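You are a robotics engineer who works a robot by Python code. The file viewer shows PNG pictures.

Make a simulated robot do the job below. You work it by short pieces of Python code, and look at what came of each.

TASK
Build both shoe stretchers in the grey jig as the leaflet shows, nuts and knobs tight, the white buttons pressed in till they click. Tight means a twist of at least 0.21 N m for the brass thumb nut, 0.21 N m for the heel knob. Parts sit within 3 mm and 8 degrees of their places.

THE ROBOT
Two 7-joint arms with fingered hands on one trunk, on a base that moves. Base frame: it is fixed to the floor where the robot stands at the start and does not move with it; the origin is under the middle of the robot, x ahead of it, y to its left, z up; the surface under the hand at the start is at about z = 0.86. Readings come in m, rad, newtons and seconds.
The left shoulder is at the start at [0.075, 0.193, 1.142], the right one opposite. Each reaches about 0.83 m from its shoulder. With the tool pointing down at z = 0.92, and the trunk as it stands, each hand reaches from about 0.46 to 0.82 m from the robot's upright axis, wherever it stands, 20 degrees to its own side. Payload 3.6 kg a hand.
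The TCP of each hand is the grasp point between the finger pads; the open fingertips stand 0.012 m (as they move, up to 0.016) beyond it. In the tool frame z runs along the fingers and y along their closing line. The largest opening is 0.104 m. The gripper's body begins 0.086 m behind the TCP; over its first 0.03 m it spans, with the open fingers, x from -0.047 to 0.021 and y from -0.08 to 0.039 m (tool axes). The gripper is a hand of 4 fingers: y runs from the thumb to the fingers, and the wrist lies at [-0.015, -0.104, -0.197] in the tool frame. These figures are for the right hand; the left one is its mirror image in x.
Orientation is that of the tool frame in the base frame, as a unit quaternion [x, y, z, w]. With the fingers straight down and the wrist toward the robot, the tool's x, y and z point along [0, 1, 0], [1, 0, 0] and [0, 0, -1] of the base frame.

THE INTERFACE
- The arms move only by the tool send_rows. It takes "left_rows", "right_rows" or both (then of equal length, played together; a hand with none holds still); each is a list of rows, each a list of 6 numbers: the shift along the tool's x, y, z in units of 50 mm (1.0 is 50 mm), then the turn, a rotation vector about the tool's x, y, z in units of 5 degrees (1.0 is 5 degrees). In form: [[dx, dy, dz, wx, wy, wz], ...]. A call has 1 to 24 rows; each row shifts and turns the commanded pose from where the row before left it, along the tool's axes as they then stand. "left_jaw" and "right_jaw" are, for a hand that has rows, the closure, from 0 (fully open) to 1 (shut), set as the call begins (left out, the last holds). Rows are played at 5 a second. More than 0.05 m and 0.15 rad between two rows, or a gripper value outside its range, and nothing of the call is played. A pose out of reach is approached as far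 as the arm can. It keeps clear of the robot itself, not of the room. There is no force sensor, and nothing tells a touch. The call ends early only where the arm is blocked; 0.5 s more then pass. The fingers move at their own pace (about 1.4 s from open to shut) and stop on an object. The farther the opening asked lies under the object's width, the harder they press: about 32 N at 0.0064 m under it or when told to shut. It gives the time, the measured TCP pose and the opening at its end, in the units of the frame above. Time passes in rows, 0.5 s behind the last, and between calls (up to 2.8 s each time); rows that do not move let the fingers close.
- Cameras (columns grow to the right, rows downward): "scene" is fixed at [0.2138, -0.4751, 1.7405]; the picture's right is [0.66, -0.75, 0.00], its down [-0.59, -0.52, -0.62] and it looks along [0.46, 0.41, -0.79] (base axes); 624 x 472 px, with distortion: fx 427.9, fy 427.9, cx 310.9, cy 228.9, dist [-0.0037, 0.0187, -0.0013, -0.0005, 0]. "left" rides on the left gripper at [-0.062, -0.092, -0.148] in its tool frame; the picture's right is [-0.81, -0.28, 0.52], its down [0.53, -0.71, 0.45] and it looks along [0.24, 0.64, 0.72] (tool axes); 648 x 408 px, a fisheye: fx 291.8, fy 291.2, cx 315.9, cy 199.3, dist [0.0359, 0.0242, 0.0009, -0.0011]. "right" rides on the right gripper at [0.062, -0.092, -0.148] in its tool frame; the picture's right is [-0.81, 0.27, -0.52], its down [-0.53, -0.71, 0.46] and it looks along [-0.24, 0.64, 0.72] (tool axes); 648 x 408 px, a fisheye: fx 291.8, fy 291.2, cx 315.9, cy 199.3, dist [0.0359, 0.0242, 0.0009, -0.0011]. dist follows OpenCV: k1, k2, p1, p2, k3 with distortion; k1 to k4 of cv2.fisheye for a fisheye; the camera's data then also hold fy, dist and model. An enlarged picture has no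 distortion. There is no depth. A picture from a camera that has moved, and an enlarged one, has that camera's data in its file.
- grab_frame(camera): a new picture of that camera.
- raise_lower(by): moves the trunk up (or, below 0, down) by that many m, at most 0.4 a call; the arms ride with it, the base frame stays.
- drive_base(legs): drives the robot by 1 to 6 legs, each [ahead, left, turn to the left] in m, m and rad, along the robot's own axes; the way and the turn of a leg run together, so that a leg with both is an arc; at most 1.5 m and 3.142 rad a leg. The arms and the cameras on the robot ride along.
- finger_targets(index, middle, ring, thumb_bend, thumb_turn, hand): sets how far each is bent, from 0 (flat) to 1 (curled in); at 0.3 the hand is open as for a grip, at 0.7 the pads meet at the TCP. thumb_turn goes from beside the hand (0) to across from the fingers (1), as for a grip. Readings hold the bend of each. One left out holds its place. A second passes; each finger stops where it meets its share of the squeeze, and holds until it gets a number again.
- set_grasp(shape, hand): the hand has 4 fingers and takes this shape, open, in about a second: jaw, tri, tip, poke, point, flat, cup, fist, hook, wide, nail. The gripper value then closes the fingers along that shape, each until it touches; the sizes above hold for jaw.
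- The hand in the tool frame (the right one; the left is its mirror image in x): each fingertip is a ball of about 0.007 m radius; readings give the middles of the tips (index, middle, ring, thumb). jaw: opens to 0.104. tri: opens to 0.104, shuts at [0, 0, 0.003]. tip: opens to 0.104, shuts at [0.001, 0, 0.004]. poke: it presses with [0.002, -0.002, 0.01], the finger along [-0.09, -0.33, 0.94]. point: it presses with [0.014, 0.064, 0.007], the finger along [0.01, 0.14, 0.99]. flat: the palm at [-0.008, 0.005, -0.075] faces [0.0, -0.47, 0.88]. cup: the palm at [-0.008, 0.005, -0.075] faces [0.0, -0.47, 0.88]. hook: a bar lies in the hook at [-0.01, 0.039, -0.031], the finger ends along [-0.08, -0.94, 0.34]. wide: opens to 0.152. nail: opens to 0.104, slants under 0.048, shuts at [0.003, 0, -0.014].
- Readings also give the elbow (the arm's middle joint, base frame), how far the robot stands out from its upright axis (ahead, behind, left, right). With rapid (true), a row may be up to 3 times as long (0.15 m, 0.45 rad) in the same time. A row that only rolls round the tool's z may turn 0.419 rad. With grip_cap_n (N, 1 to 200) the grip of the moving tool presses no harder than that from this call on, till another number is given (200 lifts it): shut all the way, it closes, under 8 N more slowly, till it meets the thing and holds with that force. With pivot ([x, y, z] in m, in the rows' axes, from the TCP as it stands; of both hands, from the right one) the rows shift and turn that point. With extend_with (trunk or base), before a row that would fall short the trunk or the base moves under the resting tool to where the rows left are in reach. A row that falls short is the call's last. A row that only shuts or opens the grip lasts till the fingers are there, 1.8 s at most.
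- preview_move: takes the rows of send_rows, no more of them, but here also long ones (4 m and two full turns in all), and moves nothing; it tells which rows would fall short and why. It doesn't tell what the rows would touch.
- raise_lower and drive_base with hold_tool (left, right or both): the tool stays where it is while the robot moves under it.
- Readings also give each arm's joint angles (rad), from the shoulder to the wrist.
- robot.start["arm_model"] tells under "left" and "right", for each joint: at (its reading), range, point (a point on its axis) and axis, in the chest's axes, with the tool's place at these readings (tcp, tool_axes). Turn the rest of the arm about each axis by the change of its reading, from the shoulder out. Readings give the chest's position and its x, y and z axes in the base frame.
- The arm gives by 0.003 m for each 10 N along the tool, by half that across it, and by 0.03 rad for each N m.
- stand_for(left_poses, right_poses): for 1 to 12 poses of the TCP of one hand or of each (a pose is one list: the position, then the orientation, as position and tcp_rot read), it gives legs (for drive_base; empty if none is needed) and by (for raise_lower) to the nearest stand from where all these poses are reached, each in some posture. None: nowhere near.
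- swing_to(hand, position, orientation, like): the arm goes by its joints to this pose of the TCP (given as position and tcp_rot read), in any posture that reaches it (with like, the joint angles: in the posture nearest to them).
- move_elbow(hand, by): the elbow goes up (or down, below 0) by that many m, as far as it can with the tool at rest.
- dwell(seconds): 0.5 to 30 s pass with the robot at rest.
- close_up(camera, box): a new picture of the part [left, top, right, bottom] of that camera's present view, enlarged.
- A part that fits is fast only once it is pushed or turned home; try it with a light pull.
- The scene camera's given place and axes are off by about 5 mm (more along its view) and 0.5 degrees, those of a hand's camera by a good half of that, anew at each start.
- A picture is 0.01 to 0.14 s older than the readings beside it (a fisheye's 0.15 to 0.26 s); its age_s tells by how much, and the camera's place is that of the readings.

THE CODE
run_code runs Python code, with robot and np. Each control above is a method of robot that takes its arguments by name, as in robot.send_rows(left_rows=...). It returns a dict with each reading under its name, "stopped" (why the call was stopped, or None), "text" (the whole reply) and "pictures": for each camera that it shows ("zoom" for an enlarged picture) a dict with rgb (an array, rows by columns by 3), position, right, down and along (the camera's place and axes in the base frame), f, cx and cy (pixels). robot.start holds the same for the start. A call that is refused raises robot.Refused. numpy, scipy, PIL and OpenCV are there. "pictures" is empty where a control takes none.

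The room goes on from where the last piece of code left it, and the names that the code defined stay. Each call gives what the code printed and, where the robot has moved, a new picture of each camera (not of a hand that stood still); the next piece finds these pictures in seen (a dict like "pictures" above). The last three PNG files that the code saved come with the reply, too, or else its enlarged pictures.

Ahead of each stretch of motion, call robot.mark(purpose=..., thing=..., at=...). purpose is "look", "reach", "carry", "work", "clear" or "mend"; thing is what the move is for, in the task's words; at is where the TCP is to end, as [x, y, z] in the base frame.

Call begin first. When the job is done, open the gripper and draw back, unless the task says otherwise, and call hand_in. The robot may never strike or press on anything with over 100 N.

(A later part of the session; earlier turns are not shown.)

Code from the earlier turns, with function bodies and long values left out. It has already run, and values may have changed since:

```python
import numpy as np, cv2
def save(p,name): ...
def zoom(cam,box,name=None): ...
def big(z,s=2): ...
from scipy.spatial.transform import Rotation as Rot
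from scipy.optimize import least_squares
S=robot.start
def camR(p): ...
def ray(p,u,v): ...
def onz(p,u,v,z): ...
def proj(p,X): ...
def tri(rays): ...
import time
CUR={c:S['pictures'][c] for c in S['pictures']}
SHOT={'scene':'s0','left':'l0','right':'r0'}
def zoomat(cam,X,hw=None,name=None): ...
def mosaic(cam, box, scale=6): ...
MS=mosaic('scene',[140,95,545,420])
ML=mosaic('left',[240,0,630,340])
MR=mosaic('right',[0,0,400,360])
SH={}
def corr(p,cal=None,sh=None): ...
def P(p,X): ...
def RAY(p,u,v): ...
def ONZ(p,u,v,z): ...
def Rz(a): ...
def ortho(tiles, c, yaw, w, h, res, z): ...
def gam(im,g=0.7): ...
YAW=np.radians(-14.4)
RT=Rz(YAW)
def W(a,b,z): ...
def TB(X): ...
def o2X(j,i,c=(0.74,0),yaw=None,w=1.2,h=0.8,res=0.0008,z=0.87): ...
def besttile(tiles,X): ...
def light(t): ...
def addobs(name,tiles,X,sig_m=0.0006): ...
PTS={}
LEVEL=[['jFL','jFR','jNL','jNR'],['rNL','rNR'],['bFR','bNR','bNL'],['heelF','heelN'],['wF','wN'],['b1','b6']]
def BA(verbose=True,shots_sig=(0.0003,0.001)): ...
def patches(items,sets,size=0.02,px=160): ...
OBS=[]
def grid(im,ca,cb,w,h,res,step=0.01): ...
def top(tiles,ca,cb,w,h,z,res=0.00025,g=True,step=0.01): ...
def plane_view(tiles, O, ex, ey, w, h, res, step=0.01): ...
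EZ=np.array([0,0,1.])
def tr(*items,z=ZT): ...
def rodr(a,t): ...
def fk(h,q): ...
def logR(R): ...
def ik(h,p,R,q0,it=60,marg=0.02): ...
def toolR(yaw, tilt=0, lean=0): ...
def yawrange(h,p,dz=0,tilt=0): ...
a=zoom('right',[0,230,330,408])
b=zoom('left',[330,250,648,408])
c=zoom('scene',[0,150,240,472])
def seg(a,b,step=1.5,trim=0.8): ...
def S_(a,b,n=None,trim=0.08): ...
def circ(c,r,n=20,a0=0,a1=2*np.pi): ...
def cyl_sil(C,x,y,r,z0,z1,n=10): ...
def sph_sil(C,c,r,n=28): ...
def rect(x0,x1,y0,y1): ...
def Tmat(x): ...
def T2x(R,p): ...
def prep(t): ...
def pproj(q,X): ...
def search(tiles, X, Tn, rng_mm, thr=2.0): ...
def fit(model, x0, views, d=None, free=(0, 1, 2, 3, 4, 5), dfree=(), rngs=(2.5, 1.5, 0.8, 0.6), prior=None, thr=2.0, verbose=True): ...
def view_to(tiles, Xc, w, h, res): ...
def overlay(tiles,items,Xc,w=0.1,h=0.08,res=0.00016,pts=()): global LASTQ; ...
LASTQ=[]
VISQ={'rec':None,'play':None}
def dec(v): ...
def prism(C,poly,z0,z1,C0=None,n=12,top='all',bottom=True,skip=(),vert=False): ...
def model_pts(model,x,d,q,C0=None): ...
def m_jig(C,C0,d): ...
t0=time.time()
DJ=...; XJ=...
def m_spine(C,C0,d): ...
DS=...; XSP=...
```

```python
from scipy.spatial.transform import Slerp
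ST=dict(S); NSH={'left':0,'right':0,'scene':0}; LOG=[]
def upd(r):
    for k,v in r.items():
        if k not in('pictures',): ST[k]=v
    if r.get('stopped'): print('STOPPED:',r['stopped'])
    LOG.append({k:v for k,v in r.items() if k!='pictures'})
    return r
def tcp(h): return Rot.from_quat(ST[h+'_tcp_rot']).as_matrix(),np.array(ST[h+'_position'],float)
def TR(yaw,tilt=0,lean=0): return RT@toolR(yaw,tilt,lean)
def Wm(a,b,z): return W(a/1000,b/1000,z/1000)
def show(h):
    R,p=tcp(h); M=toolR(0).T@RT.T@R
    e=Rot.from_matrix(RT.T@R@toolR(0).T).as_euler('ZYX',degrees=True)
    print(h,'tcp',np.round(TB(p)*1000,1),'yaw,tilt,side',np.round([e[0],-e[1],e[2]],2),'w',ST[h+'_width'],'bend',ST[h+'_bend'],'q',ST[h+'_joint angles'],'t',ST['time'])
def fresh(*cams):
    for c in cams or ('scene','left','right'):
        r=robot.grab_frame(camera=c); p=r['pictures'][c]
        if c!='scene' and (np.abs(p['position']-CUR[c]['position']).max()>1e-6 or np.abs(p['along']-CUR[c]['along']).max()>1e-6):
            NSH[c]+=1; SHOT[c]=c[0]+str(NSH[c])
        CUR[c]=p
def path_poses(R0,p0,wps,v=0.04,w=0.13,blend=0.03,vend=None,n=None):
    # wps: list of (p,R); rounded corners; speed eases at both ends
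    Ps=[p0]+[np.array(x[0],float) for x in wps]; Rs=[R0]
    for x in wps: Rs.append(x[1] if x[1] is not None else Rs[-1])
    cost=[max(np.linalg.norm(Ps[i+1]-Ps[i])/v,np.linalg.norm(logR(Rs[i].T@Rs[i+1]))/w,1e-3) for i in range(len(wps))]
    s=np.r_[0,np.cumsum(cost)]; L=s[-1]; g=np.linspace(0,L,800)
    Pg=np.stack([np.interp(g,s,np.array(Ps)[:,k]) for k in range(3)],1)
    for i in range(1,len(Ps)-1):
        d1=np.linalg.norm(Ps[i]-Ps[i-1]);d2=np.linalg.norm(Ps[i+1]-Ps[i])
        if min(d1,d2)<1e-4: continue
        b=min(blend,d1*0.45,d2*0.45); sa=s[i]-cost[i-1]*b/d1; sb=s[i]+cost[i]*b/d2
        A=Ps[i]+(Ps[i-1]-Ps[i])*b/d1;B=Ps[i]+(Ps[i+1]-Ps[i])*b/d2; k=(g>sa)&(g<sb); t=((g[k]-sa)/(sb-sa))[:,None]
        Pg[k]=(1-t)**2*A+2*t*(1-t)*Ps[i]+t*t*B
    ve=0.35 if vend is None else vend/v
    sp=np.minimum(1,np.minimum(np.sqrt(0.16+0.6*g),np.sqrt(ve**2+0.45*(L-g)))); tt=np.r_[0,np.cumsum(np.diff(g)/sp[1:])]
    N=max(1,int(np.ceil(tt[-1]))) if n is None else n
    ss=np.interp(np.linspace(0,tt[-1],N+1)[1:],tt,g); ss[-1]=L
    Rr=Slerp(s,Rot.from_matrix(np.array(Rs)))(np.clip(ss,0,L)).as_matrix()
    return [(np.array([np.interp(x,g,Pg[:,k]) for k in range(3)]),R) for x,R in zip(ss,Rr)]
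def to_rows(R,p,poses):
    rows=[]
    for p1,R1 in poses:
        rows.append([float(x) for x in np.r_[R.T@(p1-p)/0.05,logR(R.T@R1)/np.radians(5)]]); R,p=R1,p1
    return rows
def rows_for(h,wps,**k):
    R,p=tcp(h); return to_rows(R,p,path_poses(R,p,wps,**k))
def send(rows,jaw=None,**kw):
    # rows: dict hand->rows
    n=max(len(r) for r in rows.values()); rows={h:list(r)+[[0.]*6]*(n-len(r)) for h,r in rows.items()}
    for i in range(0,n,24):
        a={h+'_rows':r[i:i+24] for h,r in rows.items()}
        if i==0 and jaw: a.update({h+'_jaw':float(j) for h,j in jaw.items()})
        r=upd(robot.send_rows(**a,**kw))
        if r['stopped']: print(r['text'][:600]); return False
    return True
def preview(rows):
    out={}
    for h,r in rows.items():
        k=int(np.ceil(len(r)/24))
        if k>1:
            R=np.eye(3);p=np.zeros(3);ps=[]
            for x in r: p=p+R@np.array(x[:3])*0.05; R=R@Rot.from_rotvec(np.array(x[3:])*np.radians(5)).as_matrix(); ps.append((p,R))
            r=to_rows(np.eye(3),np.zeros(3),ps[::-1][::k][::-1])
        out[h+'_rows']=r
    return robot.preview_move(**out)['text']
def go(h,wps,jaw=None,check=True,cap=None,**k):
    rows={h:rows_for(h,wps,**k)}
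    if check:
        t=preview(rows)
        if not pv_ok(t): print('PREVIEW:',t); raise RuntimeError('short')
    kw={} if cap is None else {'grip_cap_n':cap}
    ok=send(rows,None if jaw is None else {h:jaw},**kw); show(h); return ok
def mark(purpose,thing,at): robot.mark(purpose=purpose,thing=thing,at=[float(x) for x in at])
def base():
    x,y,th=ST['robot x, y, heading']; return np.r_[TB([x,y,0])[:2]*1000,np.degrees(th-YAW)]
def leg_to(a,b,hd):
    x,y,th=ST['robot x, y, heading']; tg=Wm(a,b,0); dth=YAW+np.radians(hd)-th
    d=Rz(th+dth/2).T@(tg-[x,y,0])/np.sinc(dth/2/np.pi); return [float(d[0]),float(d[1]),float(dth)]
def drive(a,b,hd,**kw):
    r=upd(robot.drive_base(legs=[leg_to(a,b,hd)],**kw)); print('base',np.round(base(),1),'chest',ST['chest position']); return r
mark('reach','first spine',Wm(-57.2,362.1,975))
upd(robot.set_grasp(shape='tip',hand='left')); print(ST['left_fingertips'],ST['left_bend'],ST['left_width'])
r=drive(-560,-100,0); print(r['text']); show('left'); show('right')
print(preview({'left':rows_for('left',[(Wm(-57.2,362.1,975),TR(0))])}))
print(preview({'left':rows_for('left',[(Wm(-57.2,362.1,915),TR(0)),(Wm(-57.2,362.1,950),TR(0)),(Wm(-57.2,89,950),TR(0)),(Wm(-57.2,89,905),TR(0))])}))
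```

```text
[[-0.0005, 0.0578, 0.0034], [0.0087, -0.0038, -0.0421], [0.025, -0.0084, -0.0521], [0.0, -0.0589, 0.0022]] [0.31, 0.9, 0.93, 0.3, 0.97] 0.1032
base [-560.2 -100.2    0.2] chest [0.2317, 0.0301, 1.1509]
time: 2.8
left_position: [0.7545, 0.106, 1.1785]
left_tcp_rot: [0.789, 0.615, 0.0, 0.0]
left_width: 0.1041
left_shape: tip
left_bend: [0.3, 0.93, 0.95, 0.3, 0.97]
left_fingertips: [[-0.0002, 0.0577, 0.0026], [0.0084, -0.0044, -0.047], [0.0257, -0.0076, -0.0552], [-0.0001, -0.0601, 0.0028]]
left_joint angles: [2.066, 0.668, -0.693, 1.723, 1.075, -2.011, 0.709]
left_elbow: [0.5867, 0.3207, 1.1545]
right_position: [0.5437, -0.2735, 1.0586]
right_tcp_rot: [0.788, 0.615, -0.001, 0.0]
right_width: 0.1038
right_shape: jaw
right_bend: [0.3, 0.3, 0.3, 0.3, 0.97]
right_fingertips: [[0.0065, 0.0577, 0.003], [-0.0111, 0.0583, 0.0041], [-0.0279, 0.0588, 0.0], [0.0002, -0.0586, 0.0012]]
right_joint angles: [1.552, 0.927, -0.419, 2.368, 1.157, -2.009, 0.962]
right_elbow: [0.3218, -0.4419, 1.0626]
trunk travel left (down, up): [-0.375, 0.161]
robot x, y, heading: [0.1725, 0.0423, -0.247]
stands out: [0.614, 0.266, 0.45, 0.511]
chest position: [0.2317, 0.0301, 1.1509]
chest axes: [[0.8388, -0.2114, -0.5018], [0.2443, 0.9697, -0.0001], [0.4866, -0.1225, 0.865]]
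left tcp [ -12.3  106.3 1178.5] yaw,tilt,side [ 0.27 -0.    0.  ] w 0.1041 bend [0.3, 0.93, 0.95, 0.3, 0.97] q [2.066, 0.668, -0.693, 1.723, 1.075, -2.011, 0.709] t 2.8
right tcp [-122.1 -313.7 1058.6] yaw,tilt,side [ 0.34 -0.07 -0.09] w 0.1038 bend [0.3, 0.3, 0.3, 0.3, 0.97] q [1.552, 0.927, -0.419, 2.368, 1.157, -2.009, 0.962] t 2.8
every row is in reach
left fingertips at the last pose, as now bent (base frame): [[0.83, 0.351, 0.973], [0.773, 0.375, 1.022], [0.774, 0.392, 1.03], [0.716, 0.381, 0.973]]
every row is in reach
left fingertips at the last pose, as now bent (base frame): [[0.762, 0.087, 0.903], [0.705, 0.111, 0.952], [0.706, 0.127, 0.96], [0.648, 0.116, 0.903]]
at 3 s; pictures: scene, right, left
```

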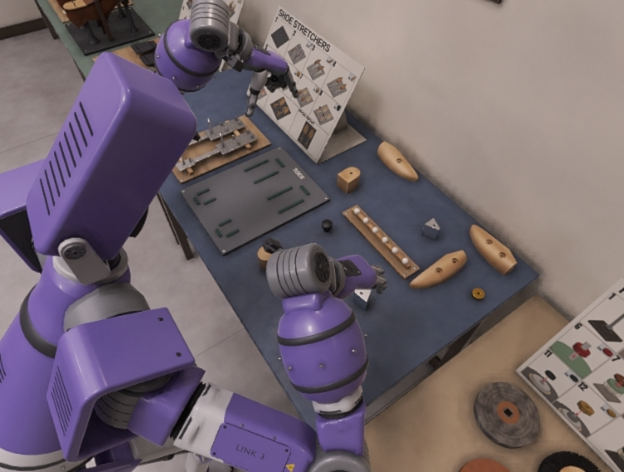

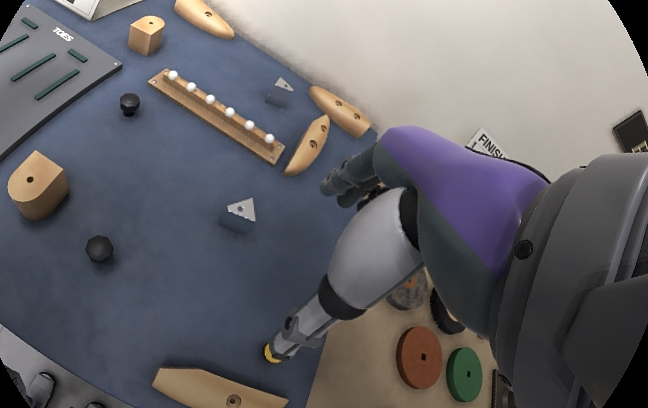

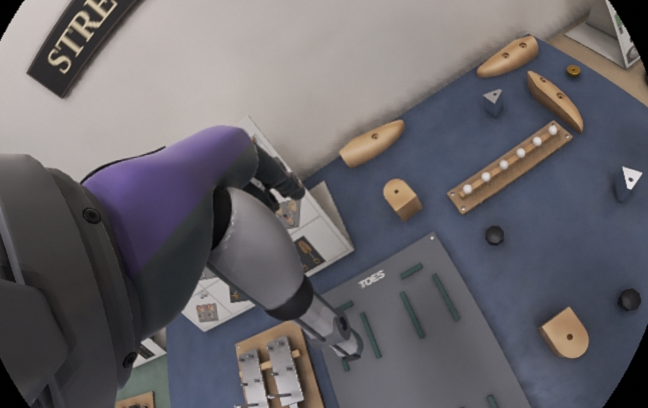

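```python
def pv_ok(t): return t.startswith('every row is in reach')
def m_circle(C,C0,d): return [circ([0,0,0],d['r'],25)]
def m_box(C,C0,d): return prism(C,rect(-d['lx'],d['lx'],-d['ly'],d['ly']),0,d['h'],n=[10,10,10,10],top='far')
FEAT={n:(m_circle,dict(r=3.9)) for n in ['jFL','jFR','jNL','jNR','rNL','rNR','bFR','bNR','bNL','rFL','rFR','bFL']}
FEAT.update({n:(m_circle,dict(r=3.75)) for n in ['heelF','heelN']}); FEAT.update({n:(m_circle,dict(r=3.9)) for n in ['wF','wN']})
PTS['rFL']=Wm(136.3,-37.2,869.3);PTS['rFR']=Wm(136.3,-270.3,869.3);PTS['bFL']=Wm(71.6,476.6,869.3)
LEVEL[1]+=['rFL','rFR'];LEVEL[2]+=['bFL']
Rj,pj=Tmat(XJ);d=DJ;CLEATS=[]
for s,sn in ((-1,'R'),(1,'L')):
    y=s*d['lane'];w=d['w']
    for k,(x0,x1,y0,y1) in enumerate(((d['xf'],d['xf']+w,y-d['lf'],y+d['lf']),(d['xr']-w,d['xr'],y-d['lr'],y+d['lr']),(d['s0'],d['s1'],y+d['gf'],y+d['gf']+w),(d['s0'],d['s1'],y-d['gf']-w,y-d['gf']),(d['r0'],d['r1'],y+d['gr'],y+d['gr']+w),(d['r0'],d['r1'],y-d['gr']-w,y-d['gr']))):
        n='c%s%d'%(sn,k); CLEATS.append(n); PTS[n]=pj+Rj@np.array([(x0+x1)/2,(y0+y1)/2,0])/1000; FEAT[n]=(m_box,dict(lx=(x1-x0)/2,ly=(y1-y0)/2,h=d['h']))
LEVEL.append(CLEATS)
def quality(model,x,d,tiles,thr=1.5):
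    q0=corr(tiles[0]);X,Tn,_=model_pts(model,x,d,q0); r=[np.zeros(0)];ins=np.zeros(len(X),bool)
    for q,idx,tgt,nr,mmpp,w in search(tiles,X,Tn,0.6,thr):
        ins[idx]=np.abs(((pproj(q,X[idx])[0]-tgt)*nr).sum(1)*mmpp)<np.maximum(0.22,mmpp*0.6)
    return ins
def observe(tiles,names=None,rngs=(3,1.5,0.7,0.5),minq=0.72,verbose=True):
    got=[]
    for n in names or FEAT:
        if besttile(tiles,PTS[n]) is None or (PTS[n]-tiles[0]['position'])@tiles[0]['along']<0.02: continue
        if any(o[0]==n and o[1]['shot']==tiles[0]['shot'] for o in OBS): continue
        m,d=FEAT[n]; x0=np.r_[TB(PTS[n])*1000,0,0,0]
        try: x=fit(m,x0,[tiles],d,free=(0,1),rngs=rngs,thr=1.5,verbose=False)
        except Exception as e: continue
        ins=quality(m,x,d,tiles); ql=ins.mean()
        if m is m_box: ql=min(ql,ins.reshape(-1,10).mean(1).min()+0.35)
        X=Tmat(x)[1]
        if ql>=minq and besttile(tiles,X) is not None:
            addobs(n,tiles,X,0.00012 if m is m_box else 0.0002); got.append((n,*np.round(x[:2]-x0[:2],1).tolist()))
    if verbose: print(tiles[0]['shot'],got)
    return got
def tiles_at(cam,Xs,hw=None):
    # zooms that cover the given points
    p=CUR[cam];H,Wd=p['rgb'].shape[:2];T=[]
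    for X in np.atleast_2d(Xs):
        if (X-p['position'])@p['along']<0.01: continue
        u,v=proj(p,X)[0]
        if not(3<u<Wd-3 and 3<v<H-3): continue
        if any(40<a<t['rgb'].shape[1]-40 and 40<b<t['rgb'].shape[0]-40 for t in T for a,b in P(t,X)): continue
        try: T.append(zoomat(cam,X,hw))
        except robot.Refused as e: pass
    return T
t0=time.time()
for T in (MS,ML,MR): observe(T)
fresh()
ML1=mosaic('left',[225,20,648,408]); MR1=mosaic('right',[0,0,390,408]); MS1=mosaic('scene',[240,300,400,430])
observe(ML1);observe(MR1); BA(False); print(SH,time.time()-t0)
save(np.vstack([gam(ortho(T,[0.72,-0.2],YAW,0.62,0.72,0.0009,0.861)) for T in (ML1,MR1)]).reshape(2,-1,688,3).transpose(1,0,2,3).reshape(-1,1376,3),'a.png')
```

```text
s0 [('rFL', 0.2, 0.2), ('rFR', 0.2, 0.1), ('bFL', 0.0, 0.4), ('cR1', 0.2, -0.1), ('cR2', 0.1, -0.1), ('cR3', 0.1, -0.0), ('cR4', 0.1, 0.1), ('cR5', 0.1, -0.1), ('cL1', 0.1, 0.1), ('cL2', 0.1, 0.1), ('cL3', 0.0, -0.1), ('cL4', 0.1, 0.0), ('cL5', 0.1, 0.1)]
l0 [('rFL', 0.4, 0.1), ('cR1', -0.2, 0.1), ('cR2', -0.1, 0.0), ('cR4', -0.0, 0.0), ('cR5', -0.1, 0.1), ('cL1', -0.2, -0.0), ('cL2', -0.1, -0.0), ('cL3', -0.2, -0.0), ('cL4', -0.1, -0.0), ('cL5', -0.1, -0.0)]
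r0 [('rFR', 0.7, -0.1), ('cR2', 0.0, -0.0), ('cR3', 0.1, 0.0), ('cR4', 0.2, -0.1), ('cL2', 0.0, -0.0), ('cL3', 0.0, -0.0), ('cL4', -0.1, 0.2), ('cL5', 0.1, 0.0)]
l1 [('rNL', 1.1, 1.4), ('rNR', 1.7, 1.5), ('rFL', 1.0, 1.6), ('bFL', -0.2, 0.4), ('heelF', 0.2, 1.4), ('heelN', 1.1, 0.8), ('wN', 1.8, 1.3), ('cR0', 1.7, 1.3), ('cR2', 0.8, 1.1), ('cR3', 0.8, 0.5), ('cL3', 0.7, 1.0)]
r1 [('heelN', 3.0, 1.4), ('cR3', 3.3, 1.8), ('cL3', 3.1, 2.4)]
rms mm 0.07736391066272978 {'scene': array([ 0.0072, -0.0055, -0.013 , -0.0065, -0.0002, -0.0012]), 'left': array([ 0.0004, -0.0001,  0.0025, -0.0029, -0.0005,  0.0008]), 'right': array([-0.0001,  0.001 ,  0.001 , -0.0012, -0.0022,  0.0008])}
{'l0': array([ 0.    ,  0.0001,  0.0001, -0.0016,  0.0001, -0.0004]), 'r0': array([ 0.0001, -0.0002,  0.    ,  0.0009, -0.0003,  0.0002]), 'l1': array([-0.    , -0.0001, -0.    ,  0.0013, -0.0002,  0.0005]), 'r1': array([-0.0001,  0.0002, -0.    , -0.001 ,  0.0001, -0.0001])} 86.92831540107727
at 3 s; pictures: a.png
```

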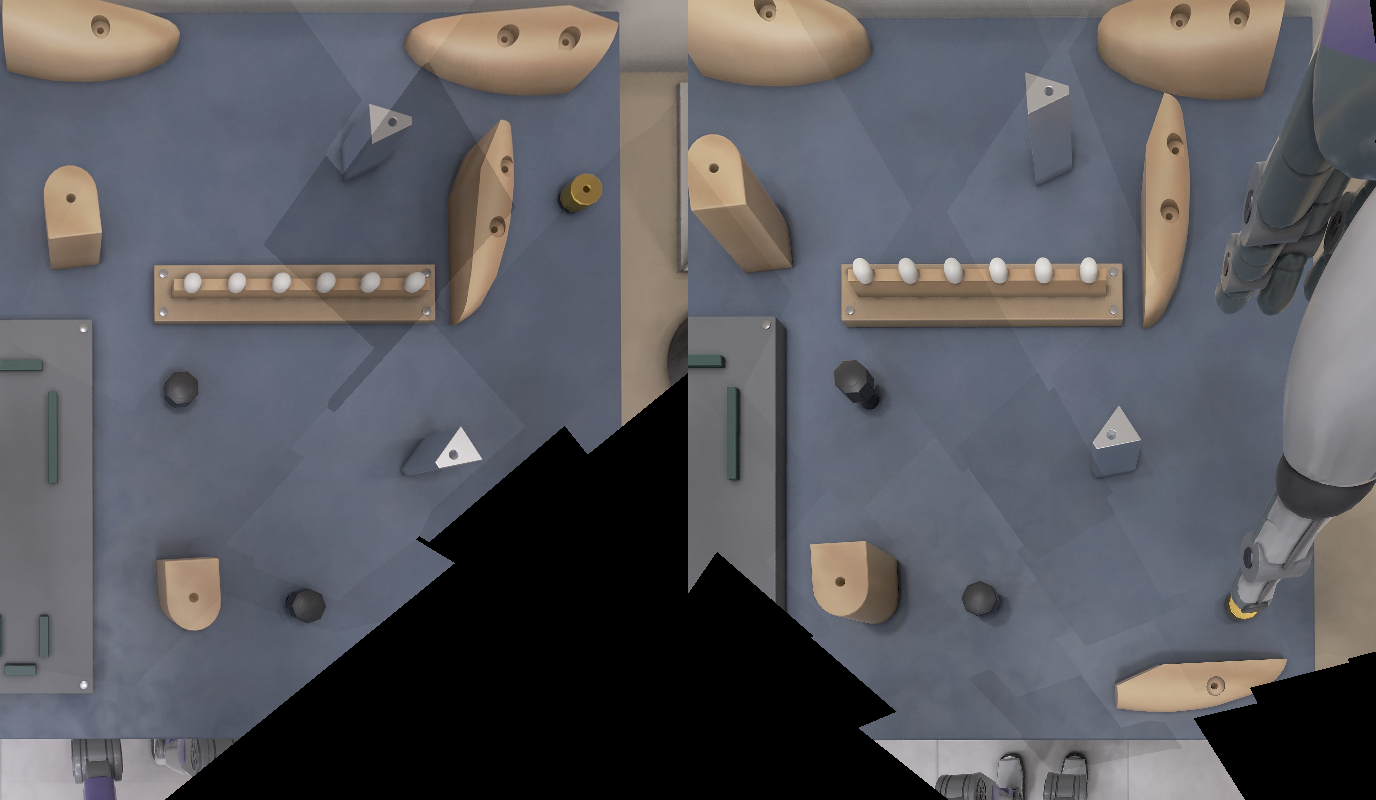

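```python
PTS['cR0']=PTS['cR2']*0+Wm(*(TB(PTS['cR1'])*1000+[265.6,0,0])); PTS['cL0']=Wm(*(TB(PTS['cL1'])*1000+[265.6,0,0]))
OBS=[o for o in OBS if o[0] not in('cR0','cL0')]
for T in (MS,ML,MR,ML1,MR1): observe(T,rngs=(1.2,0.7,0.5),minq=0.65)
BA(True); print(SH)
def refit_jig(views):
    global XJ,DJ
    c=np.mean([TB(PTS[n]) for n in ('cR0','cL0','cR1','cL1')],0)*1000
    XJ,DJ=fit(m_jig,[c[0],c[1],c[2],0,0,0],views,DJ,free=(0,1,2,3),dfree=('lane','h','gf','gr','w','s0','s1','r0','r1','lf','lr','xf'),rngs=(1,0.6))
DJ['xf']=128.6;DJ['xr']=-128.6
refit_jig([MS,ML,MR,ML1])
XSP,DS=fit(m_spine,XSP+[1,0,0,0,0,0],[MS,MR,ML1],DS,free=(0,1,2,3),dfree=('t','hw','bw','rw','xf','xb','xh','xe','p1x','p1y','p2x','p2y','p3x','sx','pr','sr'),thr=1.2)
save(overlay(ML1,[(m_spine,x,DS) for x in XSP],W(-0.02,0.40,0.895),0.2,0.16,0.0002),'a.png')
```

```text
s0 []
l0 []
r0 []
l1 [('jFR', 0.2, 0.2), ('cR1', -0.4, 1.1), ('cR4', 0.1, 0.2)]
r1 [('jFL', 0.3, 0.3), ('jFR', 0.4, 0.2), ('rNL', 0.3, 0.0), ('rNR', 0.5, -0.2), ('bFR', 0.2, -0.1), ('rFL', 0.0, -0.1), ('rFR', 0.2, -0.2), ('heelF', -0.3, -0.6), ('wN', 0.3, -0.1)]
rms mm 0.10322393361536959 {'scene': array([ 0.0077, -0.0062, -0.0135, -0.0071, -0.0001, -0.0013]), 'left': array([ 0.0005, -0.0001,  0.0028, -0.0024, -0.0009,  0.0003]), 'right': array([-0.    ,  0.0009,  0.0014, -0.001 , -0.0022,  0.0007])}
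bFL [0.0775 0.4847 0.8628] [('s0', 0.12), ('l1', 0.11)]
bFR [0.0781 0.3291 0.8628] [('s0', 0.17), ('r0', 0.04), ('r1', 0.06)]
bNL [-0.209   0.4842  0.8628] [('s0', 0.12), ('l0', 0.1)]
bNR [-0.2089  0.3283  0.8628] [('s0', 0.05), ('r0', 0.04)]
cL1 [-0.2094  0.2255  0.8671] [('s0', 0.07), ('l0', 0.05)]
cL2 [-0.0045  0.2551  0.867 ] [('s0', 0.02), ('l0', 0.05), ('r0', 0.04)]
cL3 [-0.0045  0.1968  0.867 ] [('s0', 0.08), ('l0', 0.06), ('r0', 0.07), ('l1', 0.05), ('r1', 0.1)]
cL4 [-0.1804  0.2467  0.8671] [('s0', 0.06), ('l0', 0.11), ('r0', 0.1)]
cL5 [-0.1802  0.2045  0.867 ] [('s0', 0.09), ('l0', 0.04), ('r0', 0.05)]
cR1 [-0.2092  0.0923  0.867 ] [('s0', 0.28), ('l0', 0.14), ('l1', 0.62)]
cR2 [-0.0043  0.1217  0.867 ] [('s0', 0.09), ('l0', 0.06), ('r0', 0.01), ('l1', 0.06)]
cR3 [-0.0043  0.0631  0.8672] [('s0', 0.16), ('r0', 0.19), ('l1', 0.34), ('r1', 0.02)]
cR4 [-0.1799  0.1133  0.867 ] [('s0', 0.21), ('l0', 0.09), ('r0', 0.08), ('l1', 0.12)]
cR5 [-0.1799  0.0712  0.867 ] [('s0', 0.08), ('l0', 0.06)]
heelF [0.1853 0.0473 0.9025] [('s0', 0.14), ('l0', 0.19), ('r0', 0.13), ('l1', 0.3), ('r1', 0.38)]
heelN [-0.1425 -0.0533  0.9026] [('s0', 0.06), ('l0', 0.09), ('r0', 0.07), ('l1', 0.14), ('r1', 0.1)]
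jFL [0.0933 0.2829 0.8668] [('s0', 0.14), ('l0', 0.13), ('r0', 0.14), ('r1', 0.16)]
jFR [0.0939 0.0363 0.8667] [('s0', 0.2), ('l0', 0.06), ('r0', 0.13), ('l1', 0.09), ('r1', 0.16)]
jNL [-0.2238  0.282   0.8667] [('s0', 0.21), ('r0', 0.1)]
jNR [-0.2233  0.0355  0.8667] [('s0', 0.16), ('l0', 0.09), ('r0', 0.1)]
rFL [ 0.1447 -0.0353  0.8627] [('s0', 0.03), ('l0', 0.13), ('l1', 0.08), ('r1', 0.07)]
rFR [ 0.1453 -0.2717  0.8627] [('s0', 0.11), ('r0', 0.17), ('r1', 0.02)]
rNL [ 0.1103 -0.0354  0.8627] [('s0', 0.16), ('l0', 0.03), ('r0', 0.12), ('l1', 0.05), ('r1', 0.11)]
rNR [ 0.1109 -0.2717  0.8627] [('s0', 0.12), ('l0', 0.18), ('r0', 0.18), ('l1', 0.17), ('r1', 0.17)]
wF [ 0.2496 -0.2179  0.9006] [('s0', 0.18), ('l0', 0.1), ('r0', 0.05)]
wN [-0.025  -0.2677  0.9006] [('s0', 0.14), ('l0', 0.08), ('r0', 0.13), ('l1', 0.16), ('r1', 0.06)]
{'l0': array([-0.0001,  0.0001,  0.0001, -0.0016,  0.0004, -0.0002]), 'r0': array([ 0.0002, -0.0002, -0.0001,  0.0007, -0.0003,  0.0001]), 'l1': array([ 0.0001, -0.0001, -0.0001,  0.0014, -0.0005,  0.0002]), 'r1': array([-0.0002,  0.0002,  0.0001, -0.0008,  0.0001, -0.0001])}
fit [[-76.45, 159.1, 867.11, 0.13, 0.0, 0.0]] {'lane': 66.68, 'h': 3.11, 'gf': 24.94, 'gr': 16.86, 'w': 8.41, 's0': 27.56, 's1': 107.94, 'r0': -121.75, 'r1': -85.63, 'lf': 20.1, 'lr': 14.09, 'xf': 127.37} ['205/264 in, med 0.12', '183/234 in, med 0.06', '177/264 in, med 0.11', '112/227 in, med 0.15']
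fit [[-52.73, 368.18, 879.37, 1.09, 0.0, 0.0], [-53.66, 446.98, 879.35, 0.18, 0.0, 0.0]] {'t': 4.17, 'hw': 24.39, 'bw': 8.07, 'rw': 16.18, 'xf': 106.79, 'xb': -15.84, 'xh': -101.69, 'xe': -151.05, 'p1x': 92.94, 'p1y': 13.13, 'p2x': 43.42, 'p2y': 16.02, 'p3x': -108.47, 'sx': -129.17, 'pr': 3.02, 'sr': 2.94} ['256/334 in, med 0.09', '229/334 in, med 0.15', '137/310 in, med 0.10', '273/334 in, med 0.08', '178/334 in, med 0.22', '122/310 in, med 0.09']
at 3 s; pictures: a.png
```

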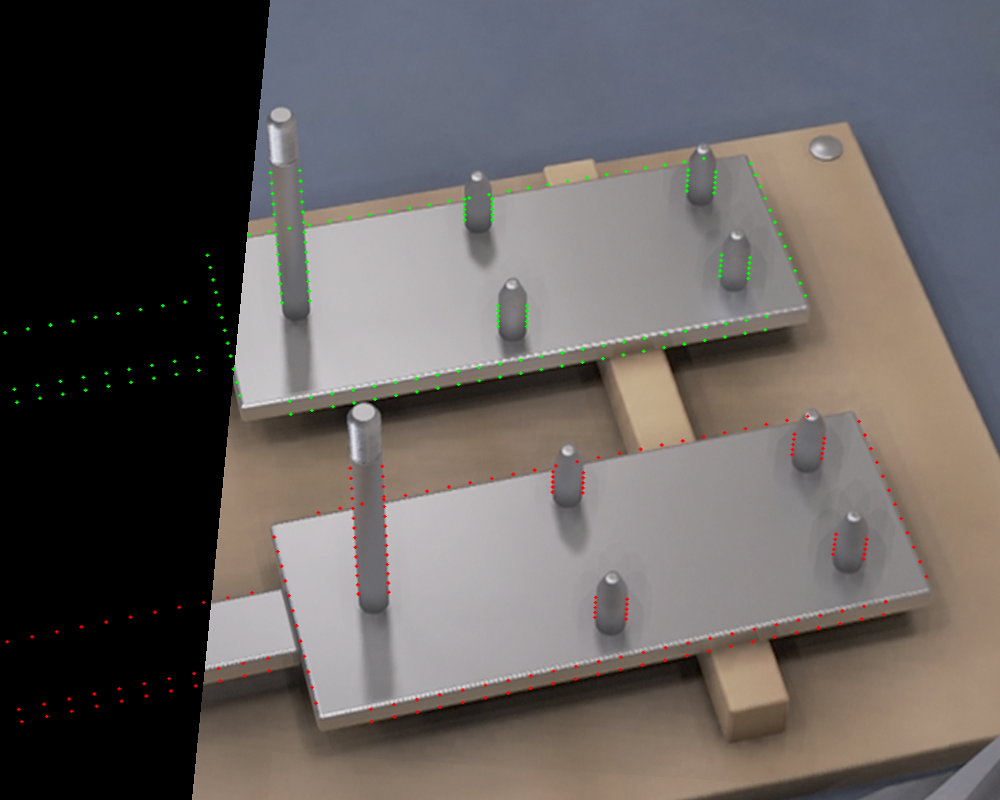

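```python
tg=Wm(-55,365,975)
mark('reach','first spine',tg)
go('left',[(Wm(-55,365,1010),TR(0)),(tg,None)],jaw=0.6)
fresh('left','scene')
ML2=mosaic('left',[225,0,648,408]); print(ST['left_fingertips'])
observe(ML2,rngs=(5,2.5,1.2,0.6));
```

```text
left tcp [-54.9 364.3 975.5] yaw,tilt,side [ 0.18 -0.    0.  ] w 0.0408 bend [0.53, 0.93, 0.95, 0.55, 1.0] q [1.494, 1.536, -0.845, 1.742, 1.436, -1.063, 0.225] t 5.3
[[0.0004, 0.0283, 0.0037], [0.0084, -0.0044, -0.047], [0.0257, -0.0076, -0.0552], [-0.0005, -0.0287, 0.0033]]
l2 [('jFL', -1.1, -2.5), ('jFR', -0.7, -1.7), ('rNL', -0.8, -1.5), ('bFR', -0.9, -2.5), ('rFL', -1.0, -1.5), ('cL4', 0.1, -2.1), ('cL5', -0.1, -2.0)]
at 5 s; pictures: scene, left, 181_zoom.png, 182_zoom.png, 183_zoom.png
```

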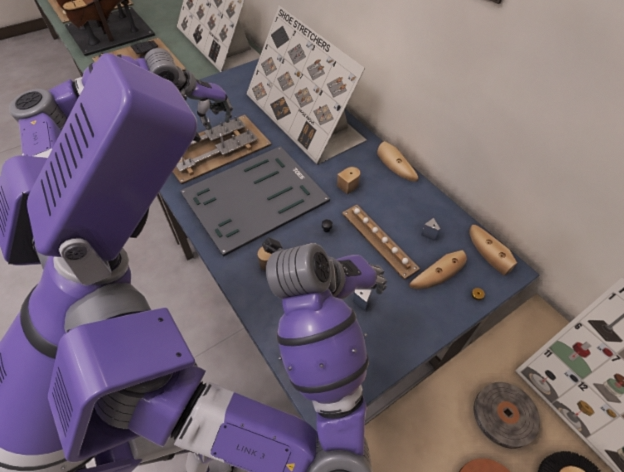

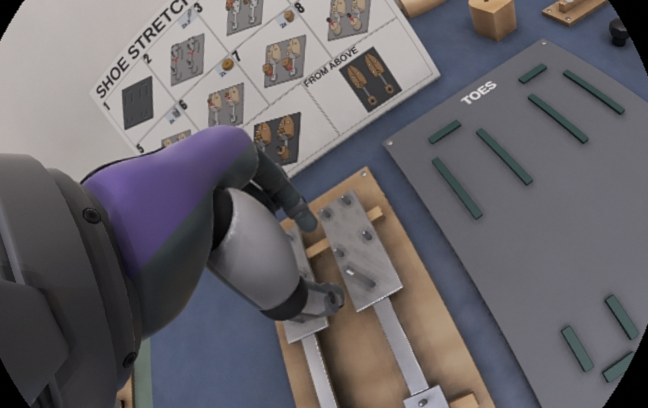

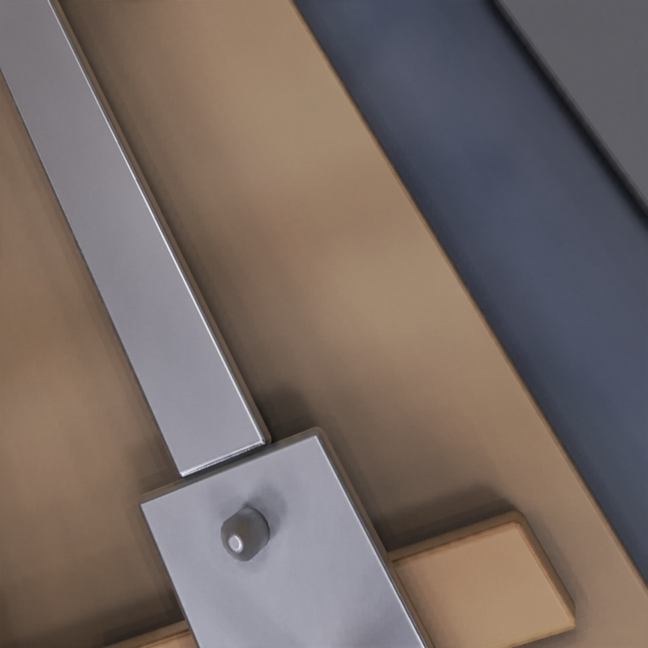

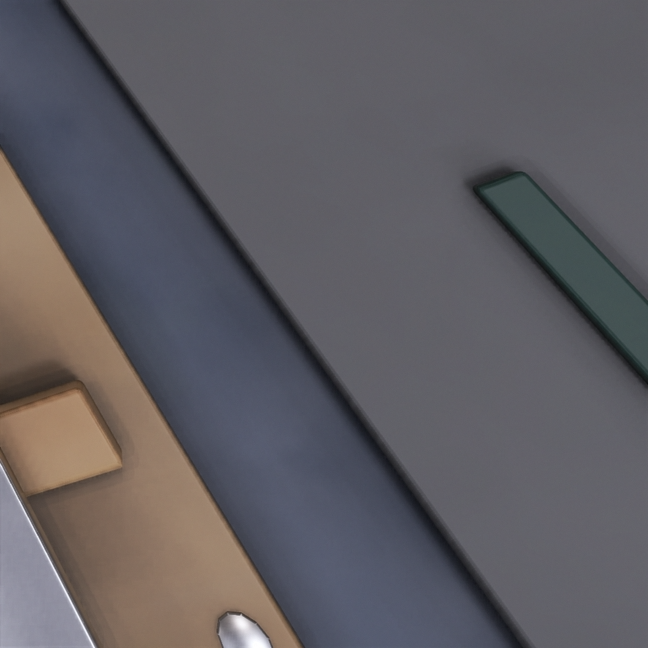

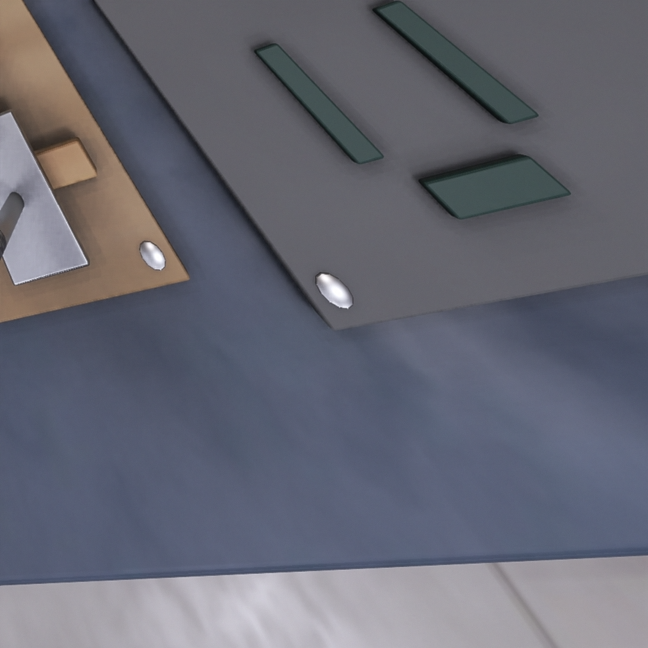

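```python
def noimg(): save(np.zeros((8,8,3),np.uint8),'z.png')
OBS=[o for o in OBS if not(o[0]=='cR1' and o[1]['shot']=='l1')]
SS=(0.0005,0.0012)
BA(False,SS)
observe(ML2,rngs=(1.5,0.7,0.5),minq=0.6)
BA(True,SS); print(SH)
save(top(ML2,-0.07,0.155,0.27,0.34,PTS['cL2'][2]+0.003,res=0.0004,step=0.02),'a.png')
```

```text
rms mm 0.0850241267845751 {'scene': array([ 0.0062, -0.0056, -0.0126, -0.0071,  0.0006, -0.0006]), 'left': array([ 0.0008, -0.    ,  0.0015, -0.002 , -0.0001,  0.001 ]), 'right': array([-0.    ,  0.0015,  0.0001, -0.0015, -0.0015,  0.0012])}
l2 [('heelF', -0.7, 0.8), ('wF', -0.8, 0.4)]
rms mm 0.08853488244155637 {'scene': array([ 0.0061, -0.0055, -0.0128, -0.007 ,  0.0009, -0.0005]), 'left': array([ 0.0008, -0.    ,  0.0016, -0.0013, -0.0004,  0.0009]), 'right': array([ 0.0001,  0.0015,  0.0003, -0.0015, -0.0012,  0.0015])}
bFL [0.0766 0.482  0.8642] [('s0', 0.09), ('l1', 0.08)]
bFR [0.0769 0.3267 0.8642] [('s0', 0.18), ('r0', 0.03), ('r1', 0.07), ('l2', 0.03)]
bNL [-0.2093  0.4817  0.8642] [('s0', 0.11), ('l0', 0.09)]
bNR [-0.2094  0.3263  0.8642] [('s0', 0.03), ('r0', 0.03)]
cL1 [-0.21    0.2238  0.8685] [('s0', 0.06), ('l0', 0.05)]
cL2 [-0.0056  0.2531  0.8684] [('s0', 0.01), ('l0', 0.03), ('r0', 0.04)]
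cL3 [-0.0056  0.1949  0.8684] [('s0', 0.09), ('l0', 0.05), ('r0', 0.07), ('l1', 0.14), ('r1', 0.11)]
cL4 [-0.181   0.2449  0.8685] [('s0', 0.07), ('l0', 0.09), ('r0', 0.15), ('l2', 0.06)]
cL5 [-0.1809  0.2028  0.8685] [('s0', 0.07), ('l0', 0.02), ('r0', 0.06), ('l2', 0.04)]
cR1 [-0.2098  0.0908  0.8684] [('s0', 0.1), ('l0', 0.09)]
cR2 [-0.0055  0.1201  0.8684] [('s0', 0.09), ('l0', 0.02), ('r0', 0.01), ('l1', 0.1)]
cR3 [-0.0055  0.0616  0.8685] [('s0', 0.15), ('r0', 0.18), ('l1', 0.3), ('r1', 0.02)]
cR4 [-0.1807  0.1119  0.8684] [('s0', 0.14), ('l0', 0.09), ('r0', 0.11), ('l1', 0.08)]
cR5 [-0.1807  0.0698  0.8684] [('s0', 0.07), ('l0', 0.05)]
heelF [0.1836 0.0456 0.9038] [('s0', 0.1), ('l0', 0.17), ('r0', 0.18), ('l1', 0.28), ('r1', 0.3), ('l2', 0.24)]
heelN [-0.1436 -0.0544  0.9039] [('s0', 0.09), ('l0', 0.16), ('r0', 0.08), ('l1', 0.18), ('r1', 0.11)]
jFL [0.0919 0.2805 0.8683] [('s0', 0.12), ('l0', 0.07), ('r0', 0.16), ('r1', 0.18), ('l2', 0.11)]
jFR [0.0923 0.0346 0.8683] [('s0', 0.23), ('l0', 0.06), ('r0', 0.17), ('l1', 0.14), ('r1', 0.13), ('l2', 0.15)]
jNL [-0.2243  0.2799  0.8683] [('s0', 0.19), ('r0', 0.09)]
jNR [-0.2241  0.0343  0.8683] [('s0', 0.16), ('l0', 0.13), ('r0', 0.09)]
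rFL [ 0.1428 -0.0368  0.8643] [('s0', 0.02), ('l0', 0.12), ('l1', 0.07), ('r1', 0.09), ('l2', 0.07)]
rFR [ 0.1432 -0.2725  0.8643] [('s0', 0.13), ('r0', 0.19), ('r1', 0.02)]
rNL [ 0.1086 -0.0368  0.8643] [('s0', 0.21), ('l0', 0.07), ('r0', 0.15), ('l1', 0.02), ('r1', 0.07), ('l2', 0.14)]
rNR [ 0.1088 -0.2726  0.8643] [('s0', 0.14), ('l0', 0.11), ('r0', 0.16), ('l1', 0.17), ('r1', 0.18)]
wF [ 0.247  -0.2191  0.9023] [('s0', 0.22), ('l0', 0.03), ('r0', 0.04), ('l2', 0.15)]
wN [-0.0267 -0.2683  0.9022] [('s0', 0.12), ('l0', 0.03), ('r0', 0.15), ('l1', 0.13), ('r1', 0.04)]
{'l0': array([ 0.0002,  0.0001,  0.0005, -0.002 ,  0.001 , -0.0002]), 'r0': array([ 0.0002, -0.0004, -0.0001,  0.0005, -0.0003,  0.0001]), 'l1': array([ 0.0005, -0.0002, -0.    ,  0.001 ,  0.0003,  0.0005]), 'r1': array([-0.0001,  0.0006,  0.0001, -0.0006,  0.0002,  0.0001]), 'l2': array([-0.0009,  0.0001, -0.0004,  0.0005, -0.0015, -0.0002])}
at 5 s; pictures: a.png
```

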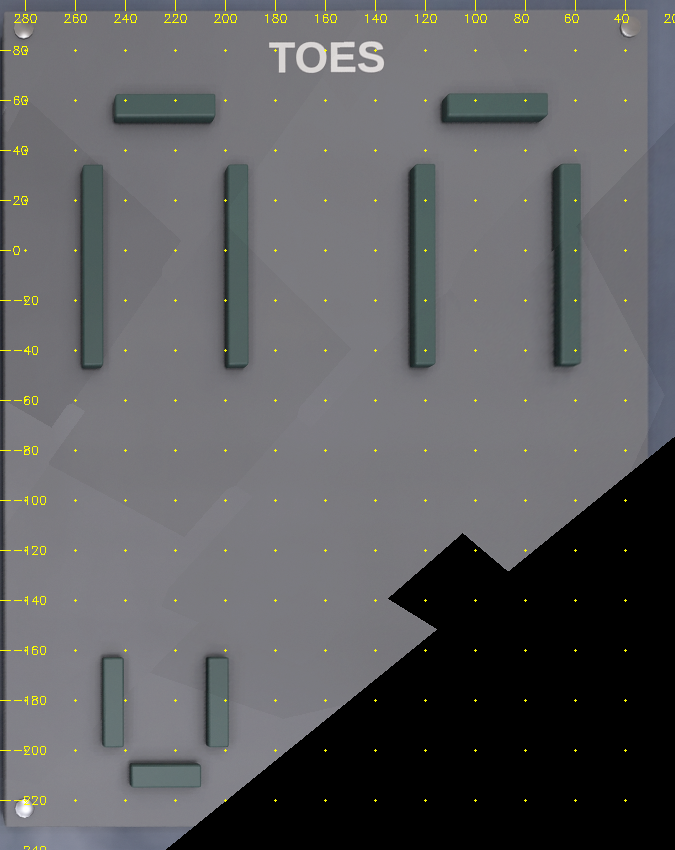

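```python
DJ.update(xf=130,xr=-130,s0=30,s1=110,r0=-123,r1=-87,lane=66.5,lf=20,lr=14,w=8,gf=25,gr=17,h=3.2)
XJ,DJ=fit(m_jig,[-75.75,157.4,868.4,0.08,0,0],[MS,ML,MR,ML1,ML2],DJ,free=(0,1,2,3),dfree=('lane','h','gf','gr','w','s0','s1','r0','r1','lf','lr','xf'),rngs=(1,0.6))
Rj,pj=Tmat(XJ);d=DJ
for s,sn in ((-1,'R'),(1,'L')):
    y=s*d['lane'];w=d['w']
    for k,(x0,x1,y0,y1) in enumerate(((d['xf'],d['xf']+w,y-d['lf'],y+d['lf']),(d['xr']-w,d['xr'],y-d['lr'],y+d['lr']),(d['s0'],d['s1'],y+d['gf'],y+d['gf']+w),(d['s0'],d['s1'],y-d['gf']-w,y-d['gf']),(d['r0'],d['r1'],y+d['gr'],y+d['gr']+w),(d['r0'],d['r1'],y-d['gr']-w,y-d['gr']))):
        n='c%s%d'%(sn,k); PTS[n]=pj+Rj@np.array([(x0+x1)/2,(y0+y1)/2,0])/1000; FEAT[n]=(m_box,dict(lx=(x1-x0)/2,ly=(y1-y0)/2,h=d['h']))
OBS=[o for o in OBS if o[0] not in CLEATS]
for T in (MS,ML,MR,ML1,MR1,ML2): observe(T,CLEATS,rngs=(0.8,0.5),minq=0.65,verbose=False)
BA(False,SS); print(len(OBS),np.round(TB(PTS['jFL'])*1000,1),np.round(TB(PTS['jNR'])*1000,1))
XJ=fit(m_jig,XJ,[MS,ML,MR,ML1,ML2],DJ,free=(0,1,2,3),rngs=(1.5,0.6))
XSP,DS=fit(m_spine,XSP+[-1,-2.2,1.4,0,0,0],[MS,MR,ML1,ML2],DS,free=(0,1,2,3),dfree=('t','hw','bw','rw','xf','xb','xh','xe','p1x','p1y','p2x','p2y','p3x','sx','pr','sr'),thr=1.2)
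def tips(h):
    R,p=tcp(h); return np.array(ST[h+'_fingertips'])@R.T+p
def m_ball(C,C0,d): return [sph_sil(C,[0,0,0],d.get('r',7),24)]
def tipitems(h,which=(0,1,2,3)): return [(m_ball,np.r_[TB(tips(h)[i])*1000,0,0,0],{}) for i in which]
TS=tiles_at('scene',[tips('left')[0],tips('left')[3],Wm(-55,365,890)])
a=overlay(ML2,[(m_spine,XSP[0],DS)]+tipitems('left',(0,3)),Wm(-45,370,960),0.11,0.08,0.00012)
b=overlay(TS,[(m_spine,XSP[0],DS)]+tipitems('left',(0,3)),Wm(-55,365,950),0.13,0.133,0.0002)
save(np.hstack([a[:664],b[:664]]),'a.png')
```

```text
fit [[-75.7, 157.49, 868.42, 0.07, 0.0, 0.0]] {'lane': 66.48, 'h': 3.14, 'gf': 24.87, 'gr': 16.85, 'w': 8.39, 's0': 30.02, 's1': 110.29, 'r0': -123.07, 'r1': -87.16, 'lf': 20.05, 'lr': 14.01, 'xf': 130.24} ['240/264 in, med 0.11', '218/234 in, med 0.08', '211/264 in, med 0.10', '132/233 in, med 0.16', '158/252 in, med 0.14']
rms mm 0.09498096728287823 {'scene': array([ 0.0062, -0.0062, -0.0138, -0.0075,  0.0012, -0.0015]), 'left': array([ 0.0006,  0.0003,  0.002 , -0.0013, -0.001 , -0.    ]), 'right': array([ 0.0001,  0.0013,  0.0006, -0.0013, -0.0009,  0.0006])}
105 [ 92.5 281.2 867.5] [-223.7   34.5  867.5]
fit [[-75.35, 157.88, 867.73, 0.11, 0.0, 0.0]] {} ['218/264 in, med 0.14', '209/234 in, med 0.13', '205/264 in, med 0.13', '117/236 in, med 0.27', '139/252 in, med 0.14']
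fit [[-53.13, 366.56, 879.69, 1.03, 0.0, 0.0], [-54.03, 445.32, 879.55, 0.13, 0.0, 0.0]] {'t': 4.17, 'hw': 24.07, 'bw': 7.83, 'rw': 15.98, 'xf': 106.76, 'xb': -15.79, 'xh': -101.65, 'xe': -150.73, 'p1x': 92.83, 'p1y': 13.1, 'p2x': 43.38, 'p2y': 16.13, 'p3x': -108.37, 'sx': -129.03, 'pr': 3.0, 'sr': 2.95} ['279/334 in, med 0.08', '186/334 in, med 0.26', '142/310 in, med 0.09', '226/322 in, med 0.13', '267/334 in, med 0.08', '163/334 in, med 0.28', '124/310 in, med 0.08', '139/322 in, med 0.15']
at 5 s; pictures: a.png
```

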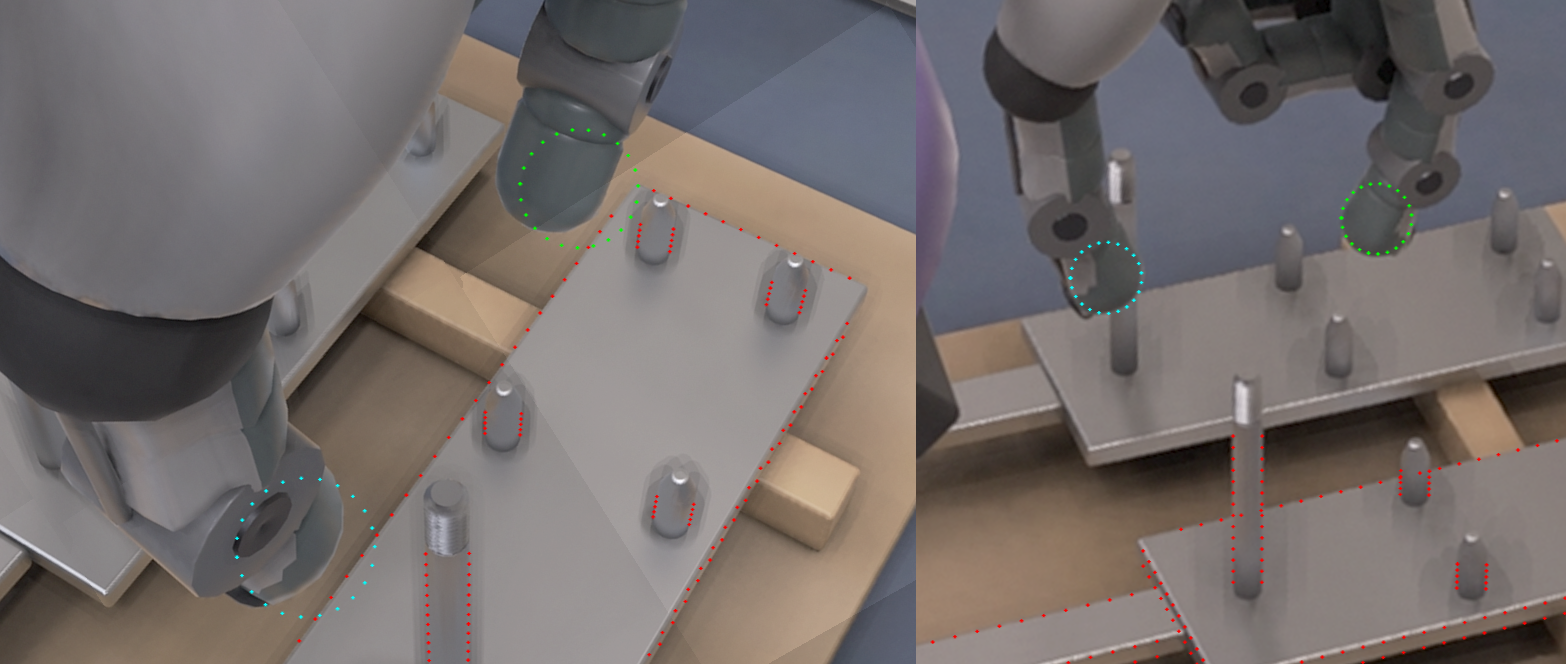

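```python
fresh('right')
TRt=tiles_at('right',tips('right')); TSr=tiles_at('scene',tips('right'))
ims=[]
for T,h,i in ((ML2,'left',0),(ML2,'left',3),(TS,'left',0),(TS,'left',3),(TRt,'right',0),(TRt,'right',3),(TRt,'right',1),(TSr,'right',1)):
    ims.append(overlay(T,tipitems(h,(i,)),tips(h)[i],0.036,0.036,0.0001,pts=[tips(h)[i]])[:359,:359])
QQ=list(LASTQ)
save(np.vstack([np.hstack(ims[:4]),np.hstack(ims[4:])]),'a.png'); print(SHOT)
```

```text
{'scene': 's0', 'left': 'l2', 'right': 'r2'}
at 5 s; pictures: a.png
```

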